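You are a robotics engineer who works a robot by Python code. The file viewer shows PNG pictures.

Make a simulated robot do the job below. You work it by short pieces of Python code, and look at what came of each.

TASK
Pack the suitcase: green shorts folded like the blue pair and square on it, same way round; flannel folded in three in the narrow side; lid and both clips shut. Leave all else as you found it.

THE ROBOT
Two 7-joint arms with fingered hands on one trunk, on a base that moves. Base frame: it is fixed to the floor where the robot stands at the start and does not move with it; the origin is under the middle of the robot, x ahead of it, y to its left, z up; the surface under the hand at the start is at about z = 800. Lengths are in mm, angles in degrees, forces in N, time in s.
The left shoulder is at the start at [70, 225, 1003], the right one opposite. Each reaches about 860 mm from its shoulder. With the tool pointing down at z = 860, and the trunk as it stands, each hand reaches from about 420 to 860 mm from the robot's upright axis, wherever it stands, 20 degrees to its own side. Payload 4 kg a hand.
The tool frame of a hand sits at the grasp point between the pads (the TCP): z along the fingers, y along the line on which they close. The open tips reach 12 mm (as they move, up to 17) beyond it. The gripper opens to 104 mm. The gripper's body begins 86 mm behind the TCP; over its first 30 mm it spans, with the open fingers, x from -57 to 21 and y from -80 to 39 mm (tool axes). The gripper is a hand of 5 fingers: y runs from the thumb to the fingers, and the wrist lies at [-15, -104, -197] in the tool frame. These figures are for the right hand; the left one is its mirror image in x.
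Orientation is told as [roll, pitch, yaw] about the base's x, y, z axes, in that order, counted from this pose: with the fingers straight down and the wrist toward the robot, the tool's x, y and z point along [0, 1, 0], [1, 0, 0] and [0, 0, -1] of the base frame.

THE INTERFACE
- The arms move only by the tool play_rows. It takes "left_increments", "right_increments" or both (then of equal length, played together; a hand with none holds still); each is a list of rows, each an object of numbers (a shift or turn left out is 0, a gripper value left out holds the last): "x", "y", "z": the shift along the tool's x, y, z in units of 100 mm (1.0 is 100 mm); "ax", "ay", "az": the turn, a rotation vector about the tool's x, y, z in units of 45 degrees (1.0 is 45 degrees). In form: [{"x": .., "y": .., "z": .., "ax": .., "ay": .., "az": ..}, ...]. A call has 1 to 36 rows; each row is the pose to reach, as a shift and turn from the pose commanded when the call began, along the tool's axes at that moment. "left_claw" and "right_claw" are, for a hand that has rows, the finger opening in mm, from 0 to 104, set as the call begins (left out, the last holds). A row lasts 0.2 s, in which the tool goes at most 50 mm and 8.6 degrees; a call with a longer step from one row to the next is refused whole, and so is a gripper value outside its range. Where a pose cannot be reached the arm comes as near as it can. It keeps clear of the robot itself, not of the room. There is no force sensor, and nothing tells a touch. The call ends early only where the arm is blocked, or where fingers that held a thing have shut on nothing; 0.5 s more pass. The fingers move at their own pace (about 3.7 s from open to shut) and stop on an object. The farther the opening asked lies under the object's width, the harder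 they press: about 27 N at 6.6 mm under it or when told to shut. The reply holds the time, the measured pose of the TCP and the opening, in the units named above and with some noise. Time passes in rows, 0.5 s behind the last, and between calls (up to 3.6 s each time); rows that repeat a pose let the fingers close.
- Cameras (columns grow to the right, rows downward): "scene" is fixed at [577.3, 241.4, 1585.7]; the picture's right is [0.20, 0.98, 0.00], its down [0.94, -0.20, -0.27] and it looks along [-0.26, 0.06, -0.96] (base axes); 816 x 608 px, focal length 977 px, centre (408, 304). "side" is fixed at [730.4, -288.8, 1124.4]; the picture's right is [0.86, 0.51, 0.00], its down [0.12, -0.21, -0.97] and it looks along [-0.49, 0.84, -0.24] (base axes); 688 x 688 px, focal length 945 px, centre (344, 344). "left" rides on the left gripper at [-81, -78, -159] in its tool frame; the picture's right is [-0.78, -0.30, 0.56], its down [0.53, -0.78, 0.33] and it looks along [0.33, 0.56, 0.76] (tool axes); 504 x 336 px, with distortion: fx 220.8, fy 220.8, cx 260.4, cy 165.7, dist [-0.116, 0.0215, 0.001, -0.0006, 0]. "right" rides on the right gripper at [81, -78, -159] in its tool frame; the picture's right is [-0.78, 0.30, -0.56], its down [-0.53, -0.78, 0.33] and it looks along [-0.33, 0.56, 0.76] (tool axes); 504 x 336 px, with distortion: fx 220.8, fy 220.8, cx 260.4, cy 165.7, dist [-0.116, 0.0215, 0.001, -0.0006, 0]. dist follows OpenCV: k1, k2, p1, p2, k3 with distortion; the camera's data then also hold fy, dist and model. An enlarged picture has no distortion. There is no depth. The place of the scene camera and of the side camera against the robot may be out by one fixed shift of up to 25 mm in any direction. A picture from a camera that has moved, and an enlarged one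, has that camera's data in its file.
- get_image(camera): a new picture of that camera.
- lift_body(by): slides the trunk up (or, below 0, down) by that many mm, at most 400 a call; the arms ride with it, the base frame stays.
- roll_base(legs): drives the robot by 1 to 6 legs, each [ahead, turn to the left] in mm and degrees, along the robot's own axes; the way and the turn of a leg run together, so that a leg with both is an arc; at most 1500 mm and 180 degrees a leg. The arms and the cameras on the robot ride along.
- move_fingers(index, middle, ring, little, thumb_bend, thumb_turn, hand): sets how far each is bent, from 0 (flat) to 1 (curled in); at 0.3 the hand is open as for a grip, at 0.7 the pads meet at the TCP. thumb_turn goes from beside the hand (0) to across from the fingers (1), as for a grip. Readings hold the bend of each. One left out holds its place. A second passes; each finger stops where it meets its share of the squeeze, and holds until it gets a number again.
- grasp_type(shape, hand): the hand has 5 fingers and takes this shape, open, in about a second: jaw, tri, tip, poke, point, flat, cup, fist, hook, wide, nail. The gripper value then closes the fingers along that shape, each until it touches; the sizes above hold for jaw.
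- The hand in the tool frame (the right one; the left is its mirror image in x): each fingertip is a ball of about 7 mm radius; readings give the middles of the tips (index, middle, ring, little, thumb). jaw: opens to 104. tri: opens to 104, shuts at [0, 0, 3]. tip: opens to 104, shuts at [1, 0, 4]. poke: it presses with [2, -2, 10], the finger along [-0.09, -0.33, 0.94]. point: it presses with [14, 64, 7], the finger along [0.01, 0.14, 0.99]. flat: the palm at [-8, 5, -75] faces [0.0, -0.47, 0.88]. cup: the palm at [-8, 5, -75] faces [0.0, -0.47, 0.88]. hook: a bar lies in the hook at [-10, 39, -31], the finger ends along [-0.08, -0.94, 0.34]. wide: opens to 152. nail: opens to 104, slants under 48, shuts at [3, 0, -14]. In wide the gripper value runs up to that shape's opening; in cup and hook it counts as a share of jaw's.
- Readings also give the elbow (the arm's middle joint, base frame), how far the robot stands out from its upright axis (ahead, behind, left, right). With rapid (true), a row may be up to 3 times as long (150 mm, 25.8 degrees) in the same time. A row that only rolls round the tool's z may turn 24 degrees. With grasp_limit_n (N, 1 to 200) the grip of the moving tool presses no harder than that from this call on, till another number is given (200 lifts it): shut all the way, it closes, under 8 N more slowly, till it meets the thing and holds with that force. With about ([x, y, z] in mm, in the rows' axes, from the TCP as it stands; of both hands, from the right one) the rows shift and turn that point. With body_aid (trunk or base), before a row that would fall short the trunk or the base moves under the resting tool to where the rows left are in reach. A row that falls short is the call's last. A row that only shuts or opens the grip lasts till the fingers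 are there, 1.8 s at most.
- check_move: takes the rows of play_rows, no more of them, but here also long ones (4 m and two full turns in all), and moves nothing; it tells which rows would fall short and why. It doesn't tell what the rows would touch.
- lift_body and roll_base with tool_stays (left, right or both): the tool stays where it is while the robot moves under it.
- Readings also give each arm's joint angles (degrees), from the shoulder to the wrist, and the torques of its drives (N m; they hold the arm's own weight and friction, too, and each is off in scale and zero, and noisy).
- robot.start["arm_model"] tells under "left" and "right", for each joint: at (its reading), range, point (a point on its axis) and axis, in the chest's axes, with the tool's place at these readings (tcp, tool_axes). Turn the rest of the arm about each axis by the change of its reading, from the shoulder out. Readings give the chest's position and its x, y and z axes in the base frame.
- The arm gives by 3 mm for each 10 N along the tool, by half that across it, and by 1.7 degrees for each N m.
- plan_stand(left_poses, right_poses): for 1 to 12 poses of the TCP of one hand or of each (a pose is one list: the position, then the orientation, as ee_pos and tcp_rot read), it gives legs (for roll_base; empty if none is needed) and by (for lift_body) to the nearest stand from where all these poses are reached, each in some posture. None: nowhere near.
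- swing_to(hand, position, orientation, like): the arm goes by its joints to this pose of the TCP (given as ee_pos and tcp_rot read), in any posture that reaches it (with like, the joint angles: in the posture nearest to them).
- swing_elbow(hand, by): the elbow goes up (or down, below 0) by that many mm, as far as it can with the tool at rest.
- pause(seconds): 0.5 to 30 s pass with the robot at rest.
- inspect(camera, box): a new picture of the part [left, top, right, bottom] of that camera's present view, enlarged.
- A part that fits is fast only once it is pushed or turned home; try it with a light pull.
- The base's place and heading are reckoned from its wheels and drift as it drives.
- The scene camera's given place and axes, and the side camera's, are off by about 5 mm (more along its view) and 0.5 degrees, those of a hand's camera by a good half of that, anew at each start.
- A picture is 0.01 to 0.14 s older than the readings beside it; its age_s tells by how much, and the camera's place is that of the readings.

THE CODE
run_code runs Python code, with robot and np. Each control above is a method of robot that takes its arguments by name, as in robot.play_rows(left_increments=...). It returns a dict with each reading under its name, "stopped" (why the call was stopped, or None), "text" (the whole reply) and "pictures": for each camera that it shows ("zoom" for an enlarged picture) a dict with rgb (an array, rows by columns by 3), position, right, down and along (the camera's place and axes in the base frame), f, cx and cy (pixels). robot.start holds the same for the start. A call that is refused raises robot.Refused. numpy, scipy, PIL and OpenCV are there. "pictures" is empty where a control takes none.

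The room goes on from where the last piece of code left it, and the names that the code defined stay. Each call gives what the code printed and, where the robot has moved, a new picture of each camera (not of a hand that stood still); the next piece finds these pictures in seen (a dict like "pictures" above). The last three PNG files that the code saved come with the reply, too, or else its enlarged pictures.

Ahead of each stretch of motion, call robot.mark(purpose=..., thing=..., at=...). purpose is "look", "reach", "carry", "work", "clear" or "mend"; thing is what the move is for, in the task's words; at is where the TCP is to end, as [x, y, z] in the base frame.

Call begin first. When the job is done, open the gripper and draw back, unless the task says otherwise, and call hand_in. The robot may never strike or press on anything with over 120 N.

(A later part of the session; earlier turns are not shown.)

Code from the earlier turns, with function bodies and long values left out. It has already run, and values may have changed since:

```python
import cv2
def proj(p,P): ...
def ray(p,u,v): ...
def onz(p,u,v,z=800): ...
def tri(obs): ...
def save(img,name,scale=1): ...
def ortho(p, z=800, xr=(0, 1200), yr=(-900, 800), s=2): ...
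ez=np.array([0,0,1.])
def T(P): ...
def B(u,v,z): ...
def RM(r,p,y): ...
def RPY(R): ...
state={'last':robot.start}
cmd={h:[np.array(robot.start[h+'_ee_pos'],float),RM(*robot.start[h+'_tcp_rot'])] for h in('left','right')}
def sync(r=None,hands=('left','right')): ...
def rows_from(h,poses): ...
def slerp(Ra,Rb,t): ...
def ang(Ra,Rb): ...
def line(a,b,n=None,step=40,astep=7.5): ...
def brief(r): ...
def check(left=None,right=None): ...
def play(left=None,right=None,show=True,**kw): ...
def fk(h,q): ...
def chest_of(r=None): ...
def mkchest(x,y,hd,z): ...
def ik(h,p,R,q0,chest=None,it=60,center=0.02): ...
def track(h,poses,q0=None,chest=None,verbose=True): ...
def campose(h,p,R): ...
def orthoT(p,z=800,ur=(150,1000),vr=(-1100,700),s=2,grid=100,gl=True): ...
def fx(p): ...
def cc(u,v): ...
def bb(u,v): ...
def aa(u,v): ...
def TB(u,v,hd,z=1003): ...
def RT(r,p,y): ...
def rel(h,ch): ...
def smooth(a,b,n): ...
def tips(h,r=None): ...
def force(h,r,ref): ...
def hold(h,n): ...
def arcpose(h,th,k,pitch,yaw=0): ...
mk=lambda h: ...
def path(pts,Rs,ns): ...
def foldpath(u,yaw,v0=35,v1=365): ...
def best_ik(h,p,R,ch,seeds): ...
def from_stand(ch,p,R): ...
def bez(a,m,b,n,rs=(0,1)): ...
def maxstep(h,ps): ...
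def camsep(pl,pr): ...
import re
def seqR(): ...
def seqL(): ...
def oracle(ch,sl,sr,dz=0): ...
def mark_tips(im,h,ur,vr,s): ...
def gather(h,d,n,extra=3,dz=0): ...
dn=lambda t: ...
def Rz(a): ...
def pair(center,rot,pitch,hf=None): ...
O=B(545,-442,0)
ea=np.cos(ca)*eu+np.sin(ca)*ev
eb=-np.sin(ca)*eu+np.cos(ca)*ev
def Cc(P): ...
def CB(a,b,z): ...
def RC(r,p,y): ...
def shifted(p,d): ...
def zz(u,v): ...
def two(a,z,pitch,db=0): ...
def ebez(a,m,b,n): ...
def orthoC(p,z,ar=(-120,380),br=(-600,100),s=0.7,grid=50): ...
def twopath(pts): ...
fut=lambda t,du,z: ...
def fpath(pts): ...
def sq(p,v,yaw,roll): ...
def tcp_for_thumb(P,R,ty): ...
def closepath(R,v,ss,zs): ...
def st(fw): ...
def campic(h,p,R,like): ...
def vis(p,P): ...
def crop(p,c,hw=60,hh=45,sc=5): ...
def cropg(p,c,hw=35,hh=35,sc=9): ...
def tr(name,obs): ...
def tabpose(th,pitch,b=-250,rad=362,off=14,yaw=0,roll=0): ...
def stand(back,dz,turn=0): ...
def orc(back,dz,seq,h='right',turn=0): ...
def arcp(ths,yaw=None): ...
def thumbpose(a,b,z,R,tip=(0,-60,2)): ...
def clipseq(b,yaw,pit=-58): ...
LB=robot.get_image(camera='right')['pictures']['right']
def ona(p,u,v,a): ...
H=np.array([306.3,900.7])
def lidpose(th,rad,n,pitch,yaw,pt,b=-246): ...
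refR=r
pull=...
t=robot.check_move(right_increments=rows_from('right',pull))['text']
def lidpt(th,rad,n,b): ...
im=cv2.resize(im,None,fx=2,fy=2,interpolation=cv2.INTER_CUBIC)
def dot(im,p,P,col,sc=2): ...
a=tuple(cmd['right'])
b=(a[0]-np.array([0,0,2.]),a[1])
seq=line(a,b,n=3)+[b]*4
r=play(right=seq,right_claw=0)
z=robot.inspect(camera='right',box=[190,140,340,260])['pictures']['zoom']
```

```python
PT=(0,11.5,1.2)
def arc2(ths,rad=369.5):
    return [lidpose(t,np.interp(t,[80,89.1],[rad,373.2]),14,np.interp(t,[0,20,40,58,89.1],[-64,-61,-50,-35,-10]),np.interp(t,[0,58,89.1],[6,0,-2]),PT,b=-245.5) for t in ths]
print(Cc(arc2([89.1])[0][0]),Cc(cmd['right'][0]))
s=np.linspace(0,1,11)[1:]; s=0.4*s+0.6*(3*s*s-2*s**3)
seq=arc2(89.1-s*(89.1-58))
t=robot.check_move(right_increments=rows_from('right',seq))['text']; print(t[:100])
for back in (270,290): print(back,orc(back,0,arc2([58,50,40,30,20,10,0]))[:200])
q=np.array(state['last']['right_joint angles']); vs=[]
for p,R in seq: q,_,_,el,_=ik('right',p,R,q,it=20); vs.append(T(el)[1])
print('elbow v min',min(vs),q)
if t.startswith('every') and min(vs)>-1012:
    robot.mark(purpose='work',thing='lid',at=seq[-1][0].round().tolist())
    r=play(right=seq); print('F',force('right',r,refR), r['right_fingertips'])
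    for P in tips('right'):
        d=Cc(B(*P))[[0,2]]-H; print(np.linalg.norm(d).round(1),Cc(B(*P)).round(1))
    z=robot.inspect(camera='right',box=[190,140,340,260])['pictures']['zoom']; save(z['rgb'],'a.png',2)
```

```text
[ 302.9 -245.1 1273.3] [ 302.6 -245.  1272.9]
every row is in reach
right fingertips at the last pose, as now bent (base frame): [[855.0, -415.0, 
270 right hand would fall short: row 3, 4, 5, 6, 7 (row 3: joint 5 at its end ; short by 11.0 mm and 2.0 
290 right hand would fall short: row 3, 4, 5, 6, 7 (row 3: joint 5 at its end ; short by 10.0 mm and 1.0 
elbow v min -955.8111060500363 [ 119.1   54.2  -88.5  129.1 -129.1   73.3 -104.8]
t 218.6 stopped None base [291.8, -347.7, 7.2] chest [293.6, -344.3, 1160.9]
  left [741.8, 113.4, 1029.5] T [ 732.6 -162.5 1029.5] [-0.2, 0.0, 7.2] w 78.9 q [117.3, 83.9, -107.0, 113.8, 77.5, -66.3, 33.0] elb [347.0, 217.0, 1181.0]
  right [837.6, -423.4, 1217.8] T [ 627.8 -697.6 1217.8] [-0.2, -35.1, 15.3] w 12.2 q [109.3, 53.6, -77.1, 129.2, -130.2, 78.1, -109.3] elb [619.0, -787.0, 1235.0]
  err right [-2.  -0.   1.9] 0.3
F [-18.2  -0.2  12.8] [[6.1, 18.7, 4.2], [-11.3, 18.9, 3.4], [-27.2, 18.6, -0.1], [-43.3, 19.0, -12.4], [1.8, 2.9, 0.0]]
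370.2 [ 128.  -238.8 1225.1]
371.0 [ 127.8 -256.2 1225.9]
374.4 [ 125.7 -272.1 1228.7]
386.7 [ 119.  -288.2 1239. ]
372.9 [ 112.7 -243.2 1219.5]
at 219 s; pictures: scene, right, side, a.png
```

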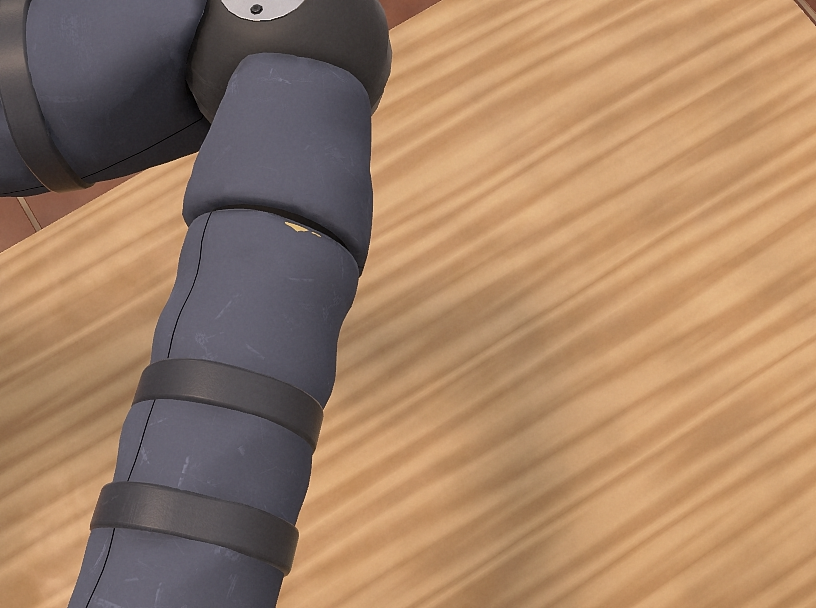

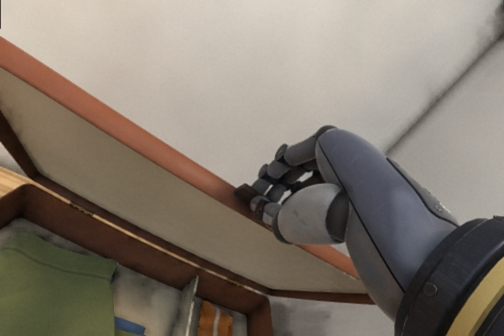

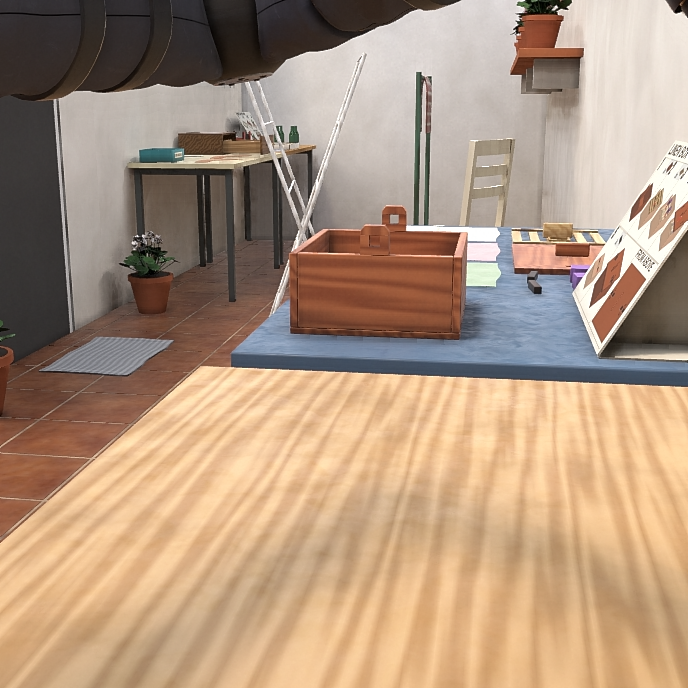

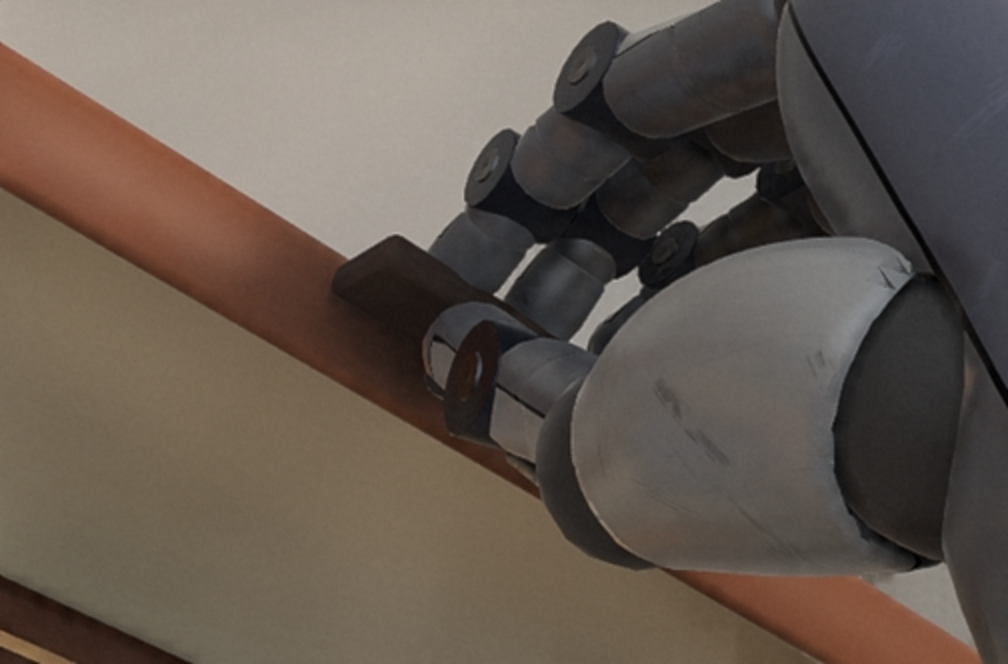

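```python
def arc3(ths,pend,yend,rend=0,rad=370.5,p20=None):
    out=[]
    for t in ths:
        s=(58-t)/58
        p=-35+(pend+35)*s; R=RC(rend*s,p,yend*s)
        tt=np.radians(t); P=H+rad*np.array([-np.cos(tt),np.sin(tt)])+14*np.array([np.sin(tt),np.cos(tt)])
        out.append((CB(P[0],-245.5,P[1])-R@np.array(PT),R))
    return out
ths=np.linspace(58,0,13)
q00=np.array(state['last']['right_joint angles'])
def simstand(back,dz):
    q=q00.copy()
    for f in np.linspace(0,1,8)[1:]: q,ep,ea_,el,mg=ik('right',*cmd['right'],q,stand(back*f,dz*f),it=20)
    return q,ep
for back,dz in[(280,0),(300,0),(280,-60),(250,-120)]:
    q,ep=simstand(back,dz); print('stand',back,dz,q.round(),round(ep,1))
    for pend,yend in[(-62,0),(-62,-12),(-62,10),(-56,0)]:
        seq=arc3(ths,pend,yend)
        qq,w=track('right',seq,q,stand(back,dz),verbose=False)
        print('  ',pend,yend,qq.round(),np.round(w,1),orc(back,dz,seq)[:110])
```

```text
stand 280 0 [ 109.   26.  -96.   62. -121.   40. -133.] 0.0
   -62 0 [   4.    6.   -6.  104. -163.    9. -171.] [107.6  35.4   1. ] right hand would fall short: row 6, 7, 8, 9, 10, 11, 12, 13 (row 6: joint 5 at its end ; short by 15.0 mm and 
   -62 -12 [ 103.    6. -146.  107. -163.  100.  -17.] [69.9 22.   1. ] right hand would fall short: row 6, 7, 8, 9, 10, 11, 12, 13 (row 6: joint 5 at its end ; short by 19.0 mm and 
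   -62 10 [   7.   22.  -15.  101. -163.    3. -171.] [27.6  9.5  1. ] every row is in reach
   -56 0 [   5.    6.   -6.  108. -163.   19. -171.] [97.9 32.9  1. ] right hand would fall short: row 7, 8, 9, 10, 11, 12, 13 (row 7: joint 5 at its end ; short by 28.0 mm and 2.0
stand 300 0 [ 108.   22.  -96.   54. -117.   37. -138.] 0.0
   -62 0 [   7.    6.   -6.  100. -163.    8. -171.] [88.2 30.7  1. ] right hand would fall short: row 6, 7, 8, 9, 10, 11, 12, 13 (row 6: joint 5 at its end ; short by 12.0 mm and 
   -62 -12 [ 102.    6. -146.  103. -163.   97.  -17.] [67.  22.8  1. ] right hand would fall short: row 6, 7, 8, 9, 10, 11, 12, 13 (row 6: joint 5 at its end ; short by 20.0 mm and 
   -62 10 [  11.   22.  -16.   97. -163.    2. -171.] [24.   8.7  1. ] every row is in reach
   -56 0 [   8.    6.   -6.  104. -163.   19. -171.] [88.7 29.3  1. ] right hand would fall short: row 7, 8, 9, 10, 11, 12, 13 (row 7: joint 5 at its end ; short by 22.0 mm and 2.0
stand 280 -60 [ 113.   22.  -94.   54. -112.   43. -143.] 0.0
   -62 0 [   7.    6.   -5.  112. -163.   20. -171.] [115.1  36.5   1. ] right hand would fall short: row 7, 8, 9, 10, 11, 12, 13 (row 7: joint 5 at its end ; short by 8.0 mm and 1.0 
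   -62 -12 [ 112.    9. -146.  114. -163.   98.  -20.] [64.7 18.8  1. ] right hand would fall short: row 7, 8, 9, 10, 11, 12, 13 (row 7: joint 5 at its end ; short by 16.0 mm and 1.0
   -62 10 [  10.   22.  -13.  109. -163.   14. -171.] [25.1  8.6  1. ] every row is in reach
   -56 0 [   9.    7.   -6.  115. -163.   31. -171.] [108.4  34.9   1. ] right hand would fall short: row 8, 9, 10, 11, 12, 13 (row 8: joint 5 at its end ; short by 19.0 mm and 1.0 
stand 250 -120 [ 118.   23.  -90.   54. -109.   49. -146.] 0.0
   -62 0 [  35.   53.  -50.  135. -163.   60. -103.] [153.1  45.9   1. ] right hand would fall short: row 9, 10, 11, 12, 13 (row 9: joint 5 at its end ; short by 32.0 mm and 3.0 
   -62 -12 [ 122.   12. -146.  125. -163.   99.  -23.] [60.6 16.5  1. ] right hand would fall short: row 8, 9, 10, 11, 12, 13 (row 8: joint 5 at its end ; short by 7.0 mm and 1.0 
   -62 10 [  11.   23.   -9.  121. -163.   26. -169.] [28.8  9.6  1. ] every row is in reach
   -56 0 [  47.   56.  -61.  133. -163.   62.  -99.] [126.1  37.4   1. ] right hand would fall short: row 9, 10, 11, 12, 13 (row 9: joint 5 at its end ; short by 9.0 mm and 1.0
at 219 s; pictures: scene, side
```

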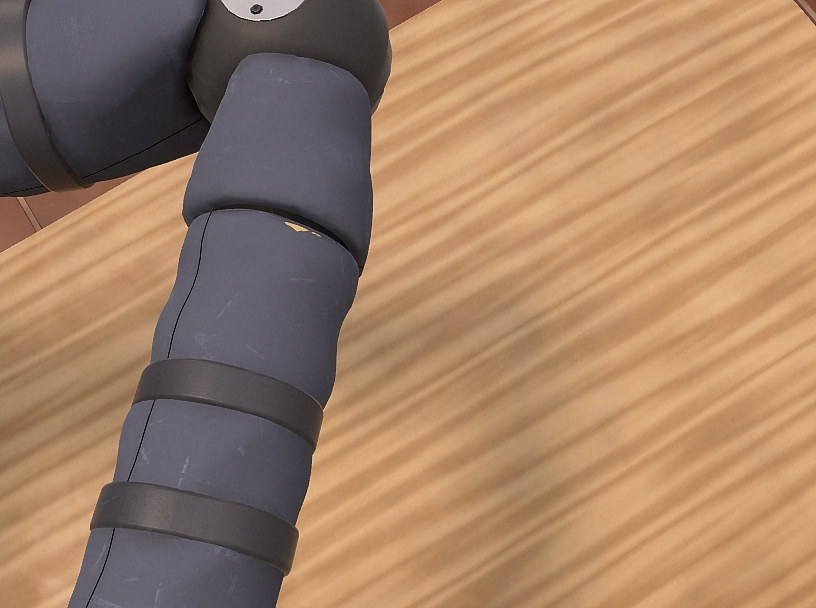

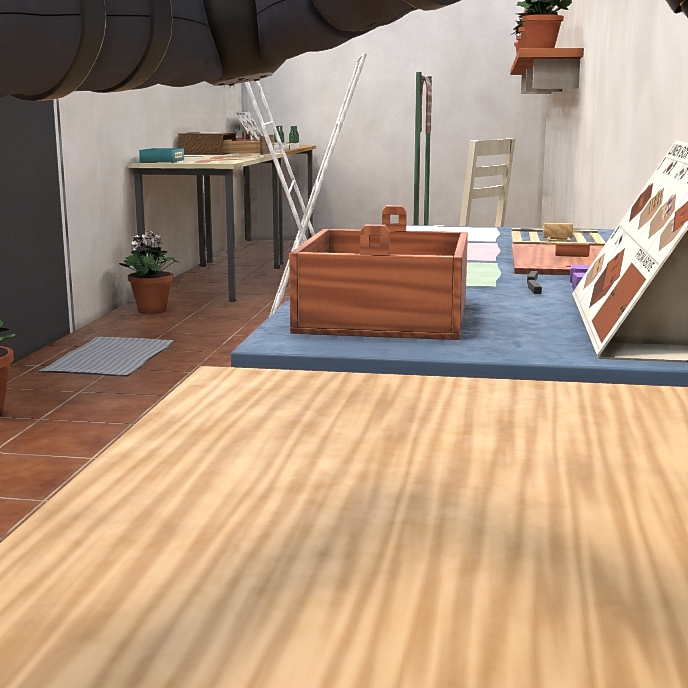

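```python
import time
def ok(back,dz,seq,turn=0):
    t=orc(back,dz,seq,turn=turn)
    if t.startswith('every'): return ' ok '
    m=re.search(r'row (\d+): (?:joint ([\d, ]+) at)?',t); return f'{m.group(1)}j{(m.group(2) or "s")[0]}'.rjust(4)
t0=time.time()
for back,dz in[(290,0),(270,-100),(290,60)]:
    print('stand',back,dz)
    for rend in(-12,0,12):
        print('  roll',rend,[ (y,ok(back,dz,arc3(ths,-63,y,rend))) for y in(0,5,10,15,20,28)])
print(time.time()-t0)
```

```text
stand 290 0
  roll -12 [(0, ' 6j5'), (5, ' 6j5'), (10, ' 6j5'), (15, ' 6j5'), (20, '10j5'), (28, ' ok ')]
  roll 0 [(0, ' 6j5'), (5, ' 6j5'), (10, ' ok '), (15, ' ok '), (20, ' ok '), (28, ' ok ')]
  roll 12 [(0, ' ok '), (5, ' ok '), (10, ' ok '), (15, ' ok '), (20, ' ok '), (28, ' ok ')]
stand 270 -100
  roll -12 [(0, ' 8j5'), (5, ' 8j5'), (10, ' 8j5'), (15, ' 8j5'), (20, ' ok '), (28, ' ok ')]
  roll 0 [(0, ' 8j5'), (5, ' 8j5'), (10, ' ok '), (15, ' ok '), (20, ' ok '), (28, ' ok ')]
  roll 12 [(0, ' ok '), (5, ' ok '), (10, ' ok '), (15, ' ok '), (20, ' ok '), (28, ' ok ')]
stand 290 60
  roll -12 [(0, ' 5j5'), (5, ' 5j5'), (10, ' 5j5'), (15, ' 5j5'), (20, ' 5j5'), (28, ' ok ')]
  roll 0 [(0, ' 5j5'), (5, ' 5j5'), (10, ' 5j5'), (15, ' ok '), (20, ' ok '), (28, ' ok ')]
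  roll 12 [(0, ' 5j5'), (5, ' ok '), (10, ' ok '), (15, ' ok '), (20, ' ok '), (28, ' ok ')]
6.372067213058472
at 219 s; pictures: scene, side
```

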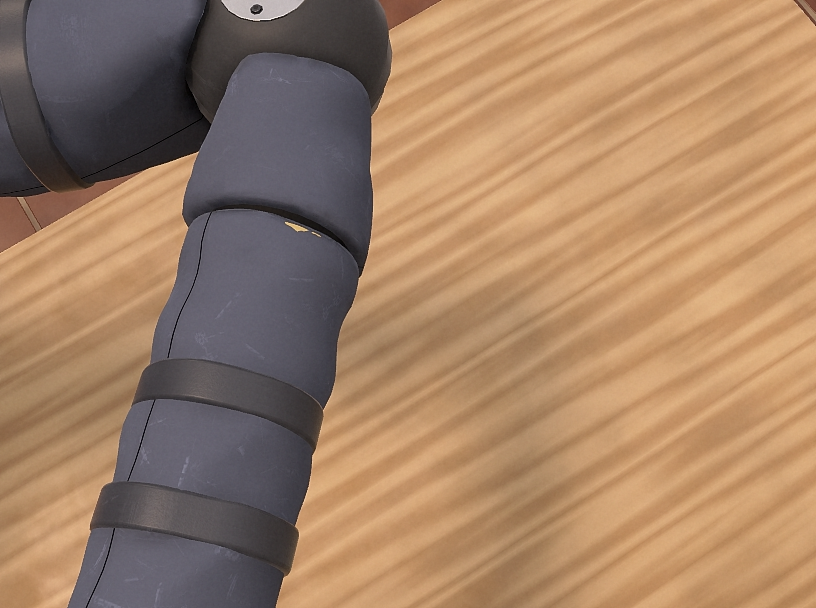

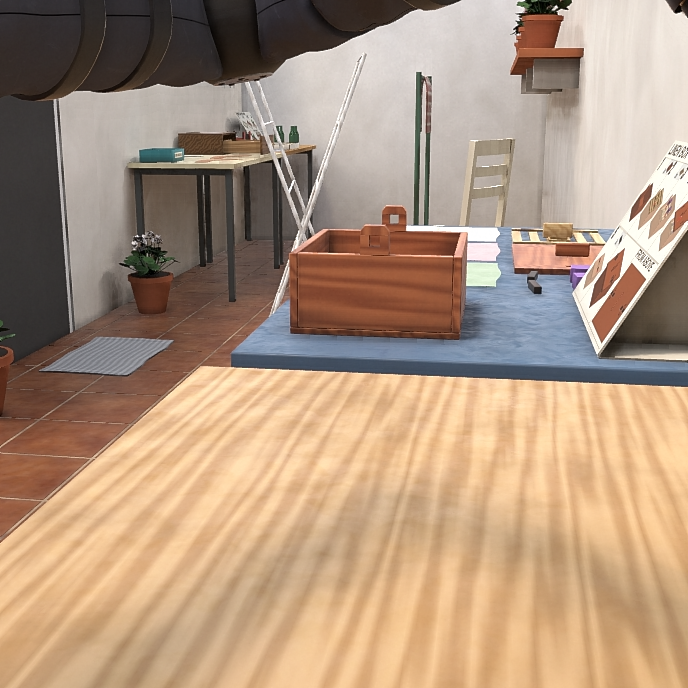

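```python
LD=robot.get_image(camera='right')['pictures']['right']; old=tuple(cmd['right'])
robot.mark(purpose='work',thing='lid',at=cmd['right'][0].round().tolist())
r=robot.roll_base(legs=[[-285,0]],tool_stays='right'); sync(r); brief(r); print(r['text'][:200]); print('tool shift',Cc(cmd['right'][0])-Cc(old[0]),ang(old[1],cmd['right'][1]), r['right_fingertips'])
LE=robot.get_image(camera='right')['pictures']['right']; LEl=robot.get_image(camera='left')['pictures']['left']
z=robot.inspect(camera='right',box=[190,140,340,260])['pictures']['zoom']; save(z['rgb'],'a.png',2); save(LEl['rgb'],'b.png',2)
save(cv2.addWeighted(np.ascontiguousarray(LD['rgb']),0.5,np.ascontiguousarray(LE['rgb']),0.5,0),'c.png',2)
```

```text
t 224.7 stopped None base [12.6, -378.3, 7.0] chest [14.4, -380.2, 1160.4]
  left [461.1, 79.2, 1030.1] T [ 458.5  -92.9 1030.1] [-0.1, 0.0, 7.4] w 78.9 q [117.4, 83.9, -107.0, 113.8, 77.6, -66.3, 33.0] elb [67.0, 182.0, 1180.0]
  right [841.8, -423.4, 1220.9] T [ 631.7 -699.2 1220.9] [-0.2, -35.1, 15.3] w 12.5 q [102.5, 25.1, -82.3, 59.8, -126.2, 44.5, -140.2] elb [426.0, -677.0, 1230.0]
time_s: 224.7
left_ee_pos: [461.1, 79.2, 1030.1]
left_tcp_rot: [-0.1, 0.0, 7.4]
left_grip_width: 78.9
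left_shape: jaw
left_bend: [0.39, 0.4, 0.39, 0.4, 0.4, 0.99]
left_fingertips: [[-6.1, 46.5, 4.3], 
tool shift [ 2.2 -0.6  5. ] 0.34367609551395933 [[6.1, 18.7, 4.2], [-11.3, 18.9, 3.4], [-27.2, 18.6, -0.1], [-43.3, 19.0, -12.4], [1.8, 2.9, 0.0]]
at 225 s; pictures: scene, right, left, side, a.png, b.png, c.png
```

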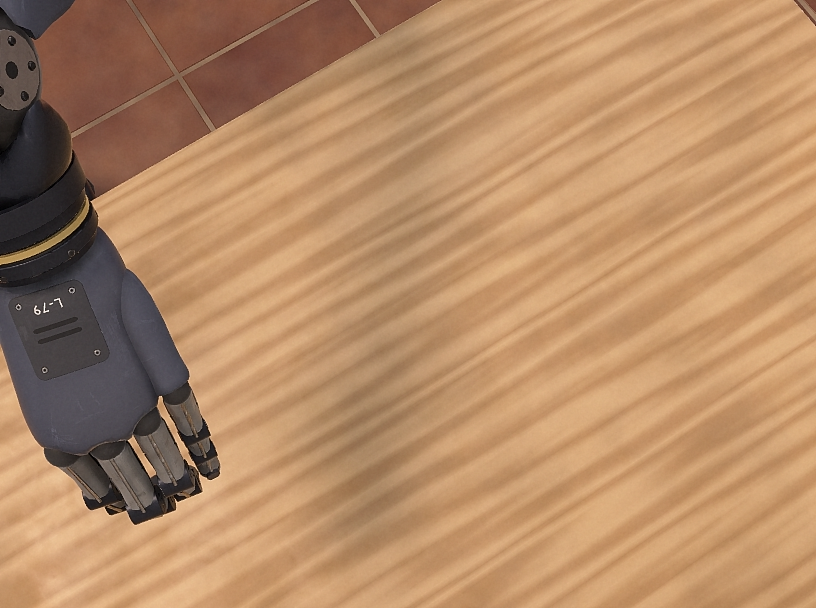

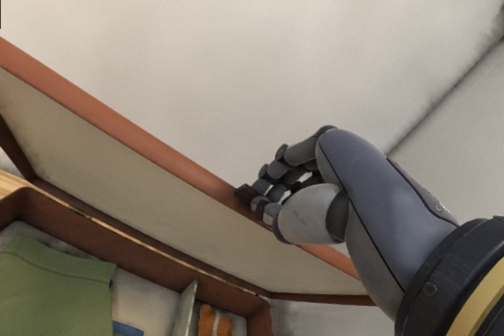

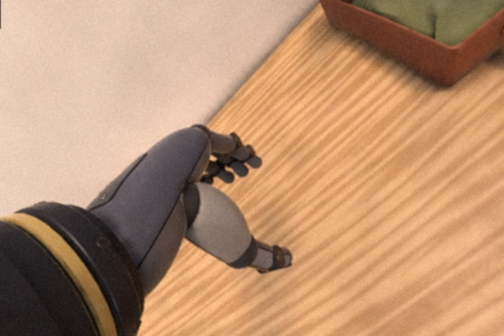

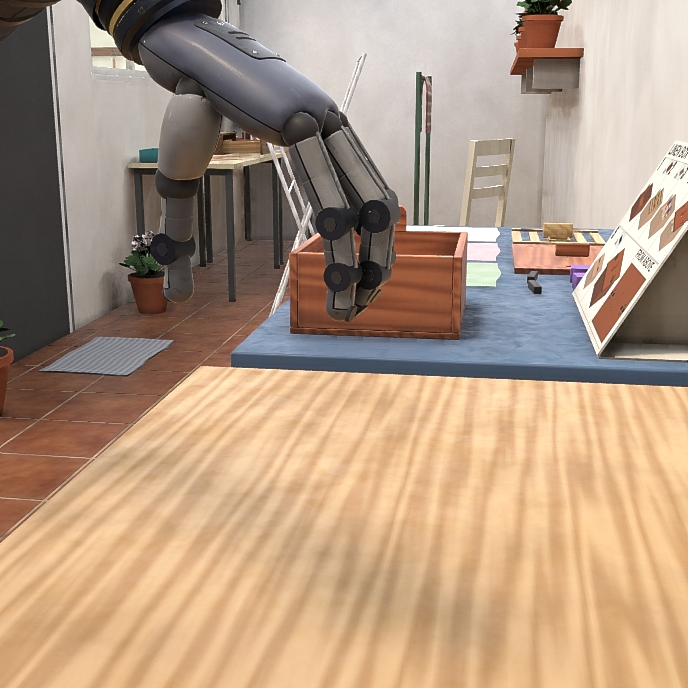

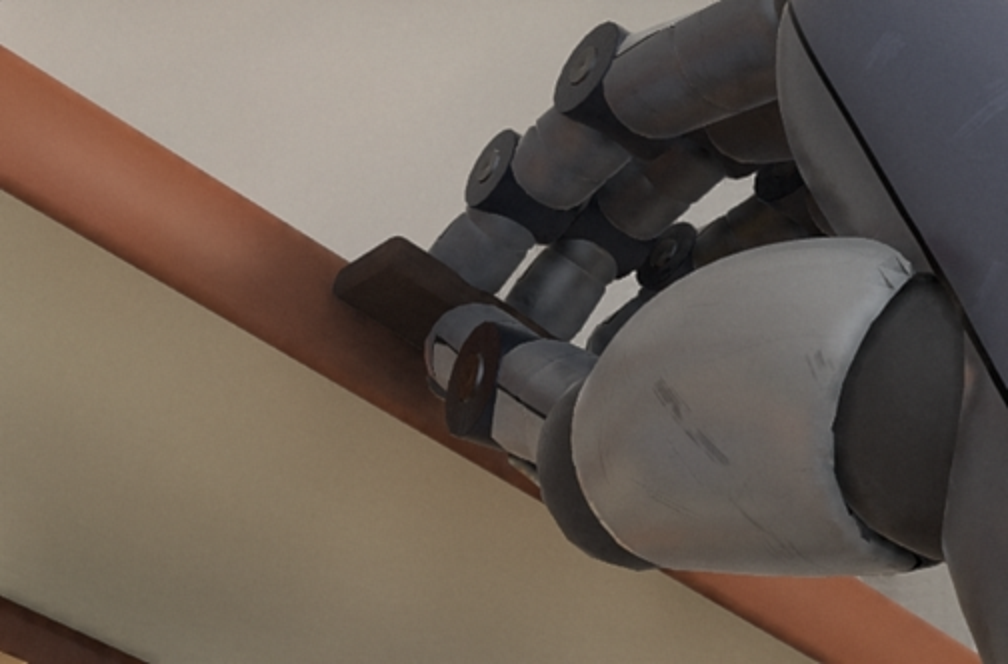

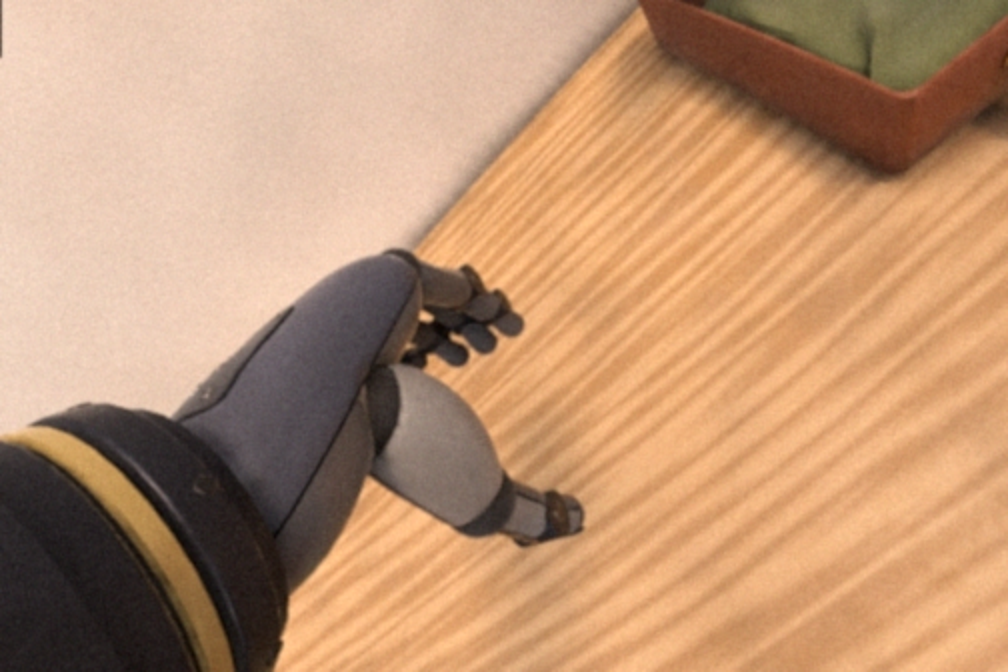

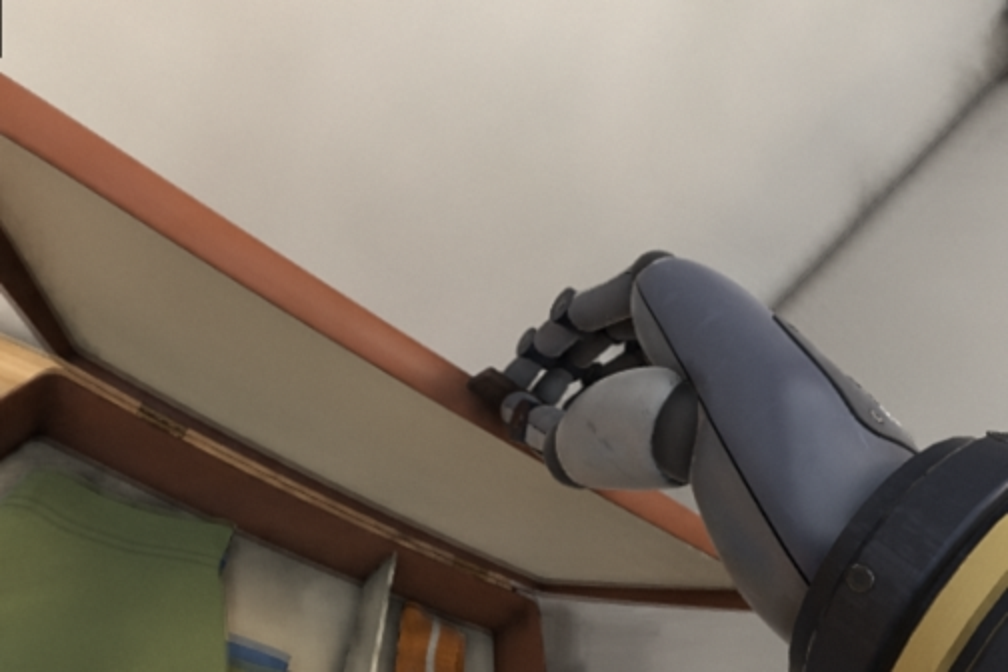

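```python
ia=orthoC(LD,900.7,ar=(240,360),br=(-600,80),s=0.6); ib=orthoC(LE,900.7,ar=(240,360),br=(-600,80),s=0.6)
save(np.vstack([ia,ib]),'a.png',1)
def raw_ortho(p,z,ar,br,s=1):
    As=np.arange(ar[1],ar[0],-s); Bs=np.arange(br[1],br[0],-s); A_,B_=np.meshgrid(As,Bs,indexing='ij'); P=O+A_[...,None]*ea+B_[...,None]*eb+z*ez
    uv=proj(p,P).astype(np.float32); return cv2.remap(np.ascontiguousarray(p['rgb']),uv[...,0],uv[...,1],cv2.INTER_CUBIC)
def shift(p1,p2,z,ar,br,m=14,s=0.5):
    t=raw_ortho(p1,z,ar,br,s); I=raw_ortho(p2,z,(ar[0]-m,ar[1]+m),(br[0]-m,br[1]+m),s)
    res=cv2.matchTemplate(I,t,cv2.TM_CCOEFF_NORMED); _,mx,_,loc=cv2.minMaxLoc(res); return (m-loc[1]*s, m-loc[0]*s, round(mx,3))
print('left corner',shift(LD,LE,900.7,(270,310),(0,50)),'left hinge',shift(LD,LE,900.7,(290,312),(-110,-30)),'right corner',shift(LD,LE,900.7,(270,310),(-570,-520)),'shorts',shift(LD,LE,840,(220,285),(-230,-160)))
for P in tips('right'):
    d=Cc(B(*P))[[0,2]]-H; print(np.linalg.norm(d).round(1),Cc(B(*P)).round(1))
save(orthoC(LEl,900,ar=(-120,150),br=(-100,150),s=0.5),'b.png',1)
```

```text
left corner (-1.0, -2.0, 0.992) left hinge (-1.5, -3.5, 0.925) right corner (-2.5, -2.5, 0.771) shorts (-1.5, -1.0, 0.933)
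370.9 [ 132.1 -239.9 1228.2]
371.8 [ 131.9 -257.3 1229. ]
375.2 [ 129.7 -273.2 1231.8]
387.5 [ 123.  -289.3 1242.1]
373.5 [ 116.8 -244.3 1222.6]
at 225 s; pictures: a.png, b.png
```

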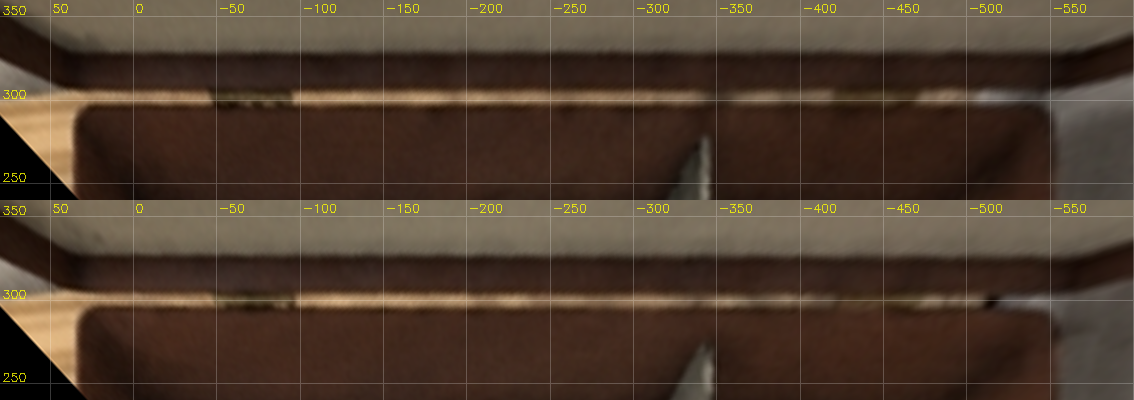

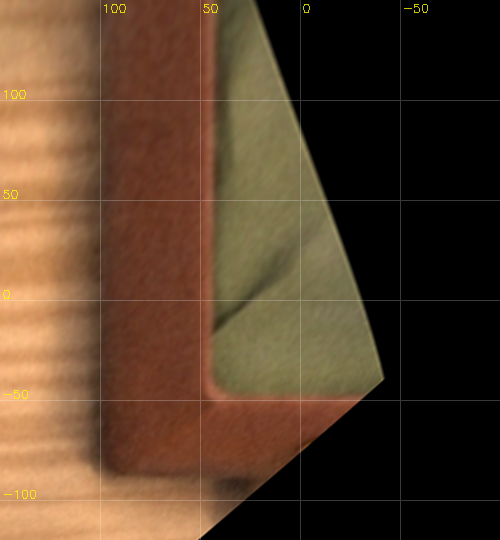

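```python
t=robot.check_move(right_increments=[dict(x=0)])['text']; print(t); print([B(*P).round(1).tolist() for P in tips('right')])
H=np.array([304.8,900.7])
def arc4(ths,pend=-63,yend=6,rend=12):
    out=[]
    for t in ths:
        s=(58.8-t)/58.8; R=RC(rend*s,-35+(pend+35)*s,0.4+yend*s); rad=np.interp(t,[0,50,58.8],[369,369.5,371])
        tt=np.radians(t); P=H+rad*np.array([-np.cos(tt),np.sin(tt)])+14*np.array([np.sin(tt),np.cos(tt)])
        out.append((CB(P[0],-246.5,P[1])-R@np.array([0,11,2.]),R))
    return out
print(Cc(arc4([58.8])[0][0]),Cc(cmd['right'][0]))
s=np.linspace(0,1,19)[1:]; s=0.25*s+0.75*(3*s*s-2*s**3)
seqR=arc4(58.8*(1-s))
Lm=thumbpose(-185,-5,885,RC(0,-48,-25)); print(Cc(Lm[0]))
seqL=smooth(cmd['left'],Lm,18)
print(robot.check_move(left_increments=rows_from('left',seqL),right_increments=rows_from('right',seqR))['text'][:300])
track('left',seqL)
Lc=thumbpose(-100,-66,830,RC(0,-58,-25)); Le=thumbpose(-66,-66,910,RC(0,-58,-25))
for L_ in(Lm,Lc,Le):
    cl=L_[0]+L_[1]@np.array([-81,-78,-159.]); cr=seqR[-1][0]+seqR[-1][1]@np.array([81,-78,-159.]); print(Cc(cl).round(),Cc(cr).round(),np.linalg.norm(cl-cr).round())
```

```text
every row is in reach
right fingertips at the last pose, as now bent (base frame): [[858.0, -413.0, 1227.0], [863.0, -429.0, 1228.0], [866.0, -445.0, 1230.0], [863.0, -462.0, 1240.0], [846.0, -421.0, 1221.0]]
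[[857.3, -412.9, 1228.2], [861.6, -429.7, 1229.0], [863.5, -445.6, 1231.8], [861.2, -462.9, 1242.1], [843.6, -421.0, 1222.6]]
[ 114.4 -246.6 1220.6] [ 114.4 -246.1 1220.9]
[-150.   -21.3  930.9]
every row is in reach
left fingertips at the last pose, as now bent (base frame): [[562.0, -286.0, 962.0], [565.0, -269.0, 962.0], [565.0, -252.0, 965.0], [559.0, -235.0, 975.0], [500.0, -269.0, 892.0]]
right fingertips at the last pose, as now bent (base frame): [[671.0, -462.0, 919.0], [681.0, -47
left q [ 44.7  40.4 -78.7 126.6 -31.  -64.5  83.1] worst [0.  0.  7.2] elbow [217.8  72.4 975.8]
[-339.  -23.  979.] [-264. -223.  915.] 223.0
[-267.  -78.  900.] [-264. -223.  915.] 146.0
[-233.  -78.  980.] [-264. -223.  915.] 162.0
at 225 s; pictures: scene, side
```

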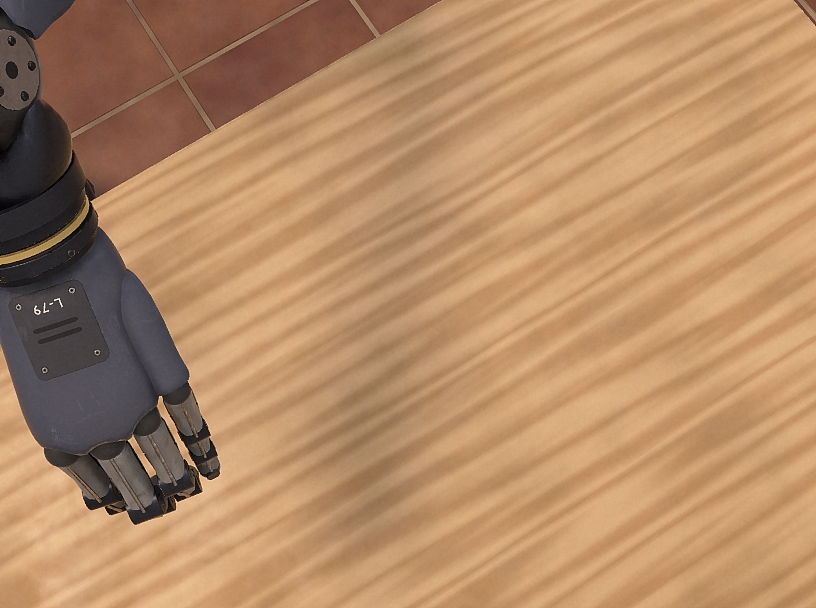

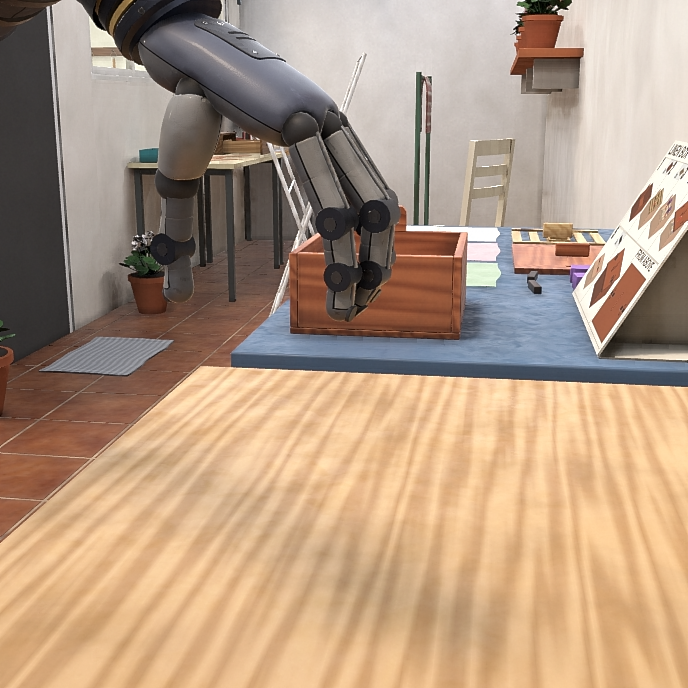

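```python
cmd['right'][0]=cmd['right'][0]+np.array([1.3,0.3,-1.4])
s=np.linspace(0,1,15)[1:]; s=0.45*s+0.55*(3*s*s-2*s**3)
seqR=arc4(58.8-(58.8-12)*s); seqL=smooth(cmd['left'],Lm,14)
print(maxstep('right',seqR),maxstep('left',seqL))
t=robot.check_move(left_increments=rows_from('left',seqL+[seqL[-1]]*4),right_increments=rows_from('right',seqR+arc4([9,6,3,0])))['text']; print(t[:60])
if t.startswith('every'):
    robot.mark(purpose='work',thing='lid',at=arc4([0])[0][0].round().tolist())
    r=play(left=seqL,right=seqR,left_claw=104); print(r['right_fingertips'])
    for P in tips('right'):
        d=Cc(B(*P))[[0,2]]-H; print(np.linalg.norm(d).round(1),Cc(B(*P)).round(1))
    LF=robot.get_image(camera='right')['pictures']['right']; LFl=robot.get_image(camera='left')['pictures']['left']
    z=robot.inspect(camera='right',box=[190,140,340,260])['pictures']['zoom']; save(z['rgb'],'a.png',2); save(LF['rgb'],'b.png',2); save(LFl['rgb'],'c.png',2)
```

```text
(np.float64(27.5), np.float64(2.4)) (np.float64(33.2), np.float64(4.5))
every row is in reach
left fingertips at the last pose, as n
t 228.8 stopped None base [12.7, -378.3, 7.0] chest [14.6, -379.5, 1160.7]
  left [529.8, -274.0, 930.2] T [ 394.9 -447.   930.2] [0.0, -47.8, -10.1] w 96.9 q [75.1, 37.9, -112.0, 126.3, -27.4, -76.8, 106.0] elb [292.0, 72.0, 1084.0]
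  right [668.4, -469.3, 984.9] T [ 453.5 -679.2  984.9] [8.7, -57.5, 20.7] w 11.6 q [16.8, 30.9, -18.0, 109.8, -164.0, 19.7, -155.7] elb [234.0, -744.0, 892.0]
  err left [ 1.3  0.2 -0.7] 0.2
  err right [-4.4  0.6  2. ] 0.5
[[6.6, 16.4, 3.4], [-10.8, 19.1, 1.7], [-28.2, 16.8, -0.9], [-43.3, 19.0, -12.4], [2.1, 1.4, 1.2]]
372.5 [ -54.9 -237.8  997.5]
369.1 [ -50.9 -254.9  999.2]
368.0 [ -50.3 -272.5  997.3]
374.4 [ -55.1 -289.8 1004. ]
378.2 [ -63.7 -243.5  985.6]
at 231 s; pictures: scene, right, left, side, a.png, b.png, c.png
```

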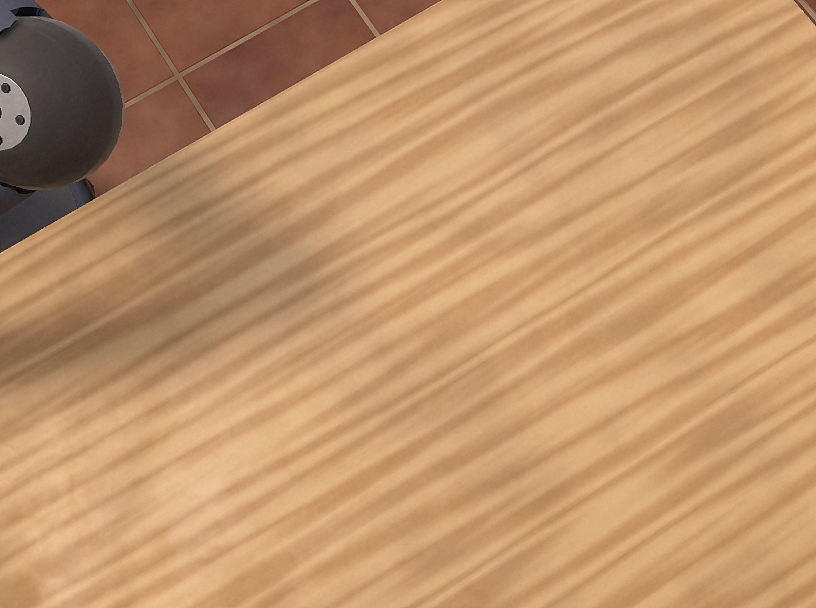

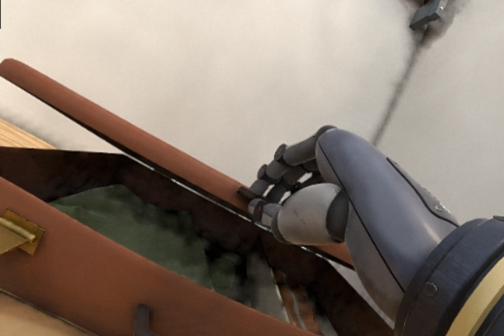

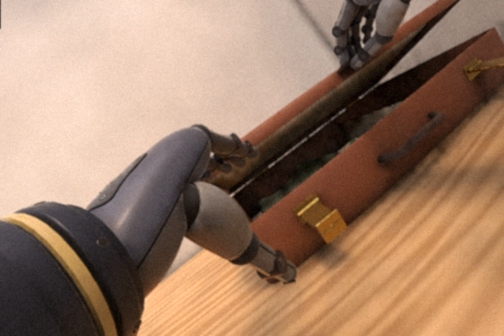

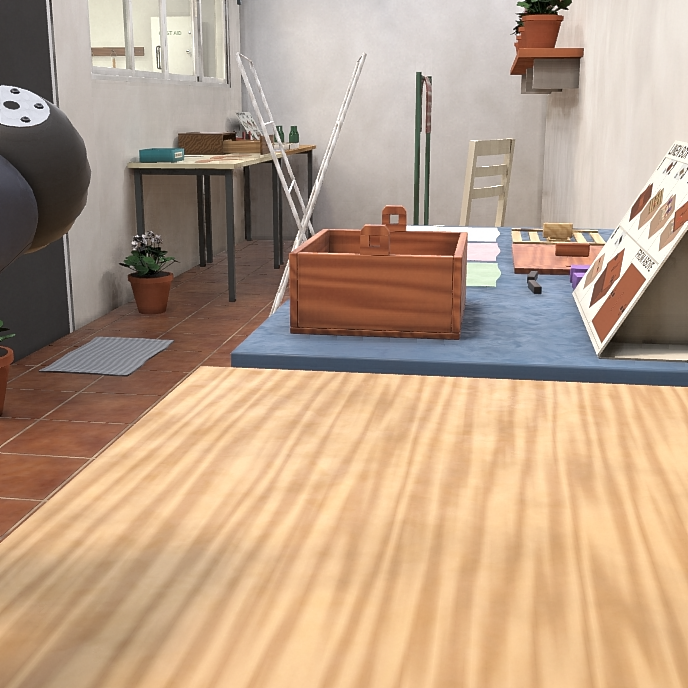

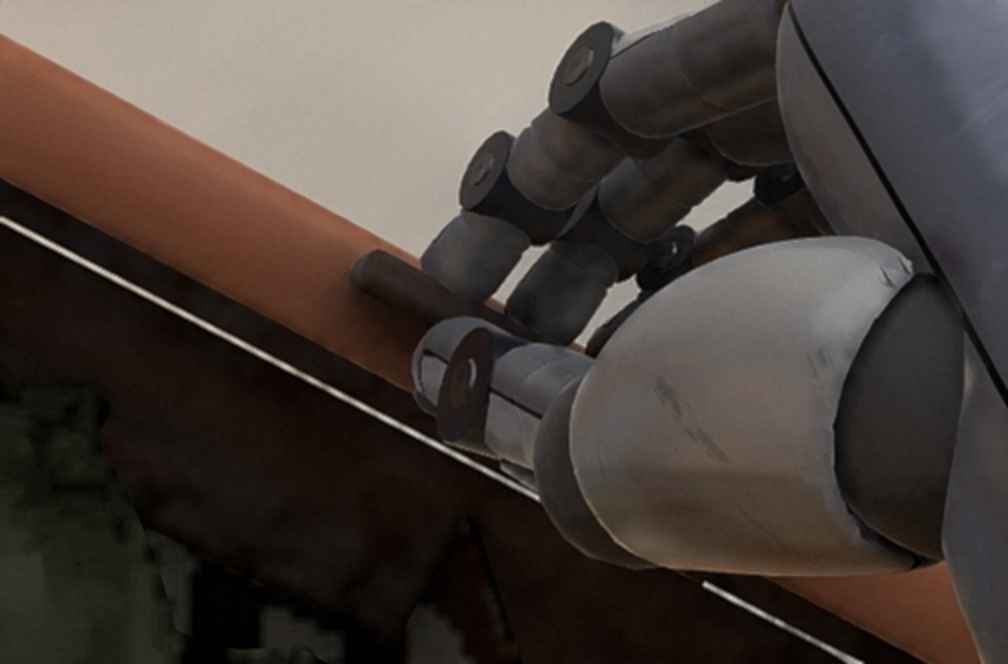

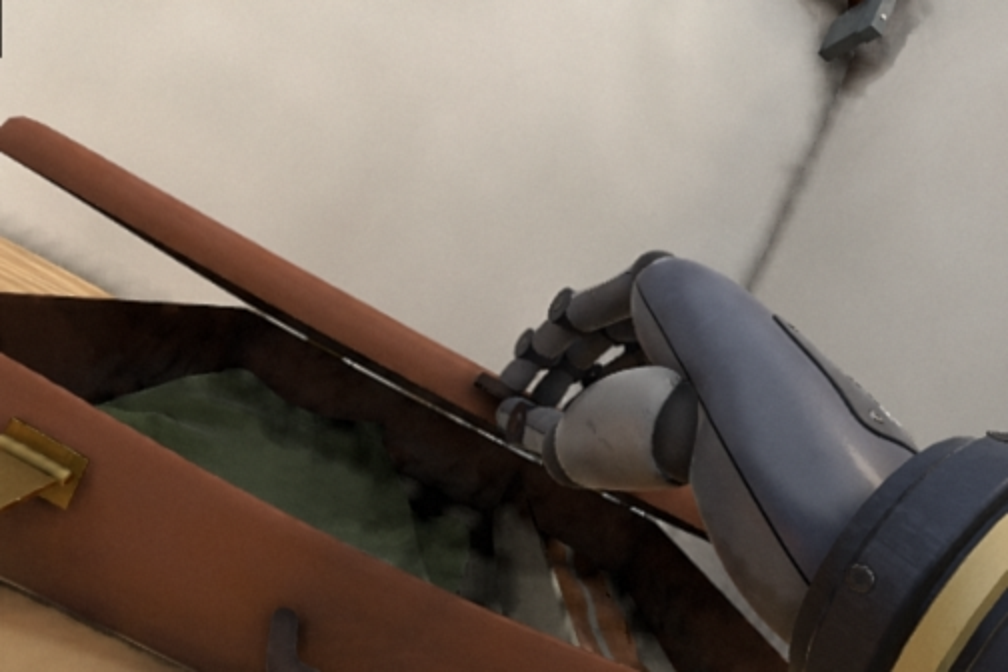

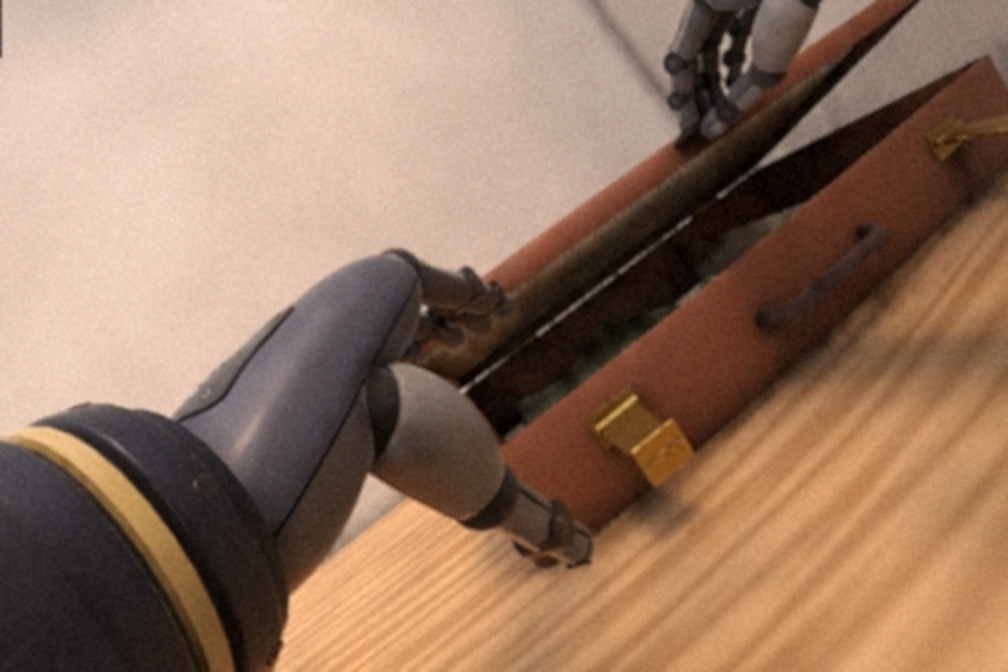

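```python
refR=state['last']
def arc5(ths,pend,yend,rend,rad=369.5):
    out=[]; s0=(58.8-12)/58.8; p0,y0,r0=-35-28*s0,0.4+6*s0,12*s0
    for t in ths:
        s=(12-t)/12; R=RC(r0+(rend-r0)*s,p0+(pend-p0)*s,y0+(yend-y0)*s); rd=369.1+(rad-369.1)*s
        tt=np.radians(t); P=H+rd*np.array([-np.cos(tt),np.sin(tt)])+14*np.array([np.sin(tt),np.cos(tt)])
        out.append((CB(P[0],-246.5,P[1])-R@np.array([0,11,2.]),R))
    return out
th5=[10.5,8.3,6,3.8,2,0.7,0]
for pend,yend,rend in[(-63,6.4,12),(-67,8,12),(-69,10,12),(-69,8,15),(-72,12,14)]:
    seq=arc5(th5+[-1],pend,yend,rend); q,w=track('right',seq,verbose=False)
    x,R_,pts,axs=fk('right',q); c,C=chest_of()
    print(pend,yend,rend,robot.check_move(right_increments=rows_from('right',seq))['text'][:110].split('\n')[0],q.round(),np.round(w,1),[T(C@pts[i]+c).round().tolist() for i in(3,5,6)])
z=robot.inspect(camera='left',box=[315,30,385,85])['pictures']['zoom']; save(z['rgb'],'a.png',2)
z=robot.inspect(camera='left',box=[275,180,365,255])['pictures']['zoom']; save(z['rgb'],'b.png',2); ZL1=z
```

```text
-63 6.4 12 every row is in reach [  12.   32.  -23.   96. -155.   -7. -166.] [0.  0.  2.3] [[-78.0, -775.0, 886.0], [231.0, -737.0, 890.0], [284.0, -728.0, 901.0]]
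-67 8 12 every row is in reach [  13.   34.  -27.   92. -153.  -16. -166.] [0.  0.  2.6] [[-73.0, -784.0, 893.0], [234.0, -744.0, 874.0], [286.0, -733.0, 888.0]]
-69 10 12 every row is in reach [  16.   36.  -32.   89. -151.  -22. -166.] [0.  0.  2.8] [[-67.0, -797.0, 903.0], [239.0, -752.0, 865.0], [289.0, -739.0, 882.0]]
-69 8 15 every row is in reach [  17.   37.  -33.   89. -149.  -23. -165.] [0. 0. 3.] [[-65.0, -801.0, 907.0], [240.0, -755.0, 864.0], [290.0, -741.0, 881.0]]
-72 12 14 every row is in reach [  22.   40.  -41.   84. -147.  -32. -163.] [0.  0.  3.4] [[-51.0, -816.0, 923.0], [247.0, -767.0, 852.0], [296.0, -751.0, 872.0]]
at 236 s; pictures: scene, side, a.png, b.png
```

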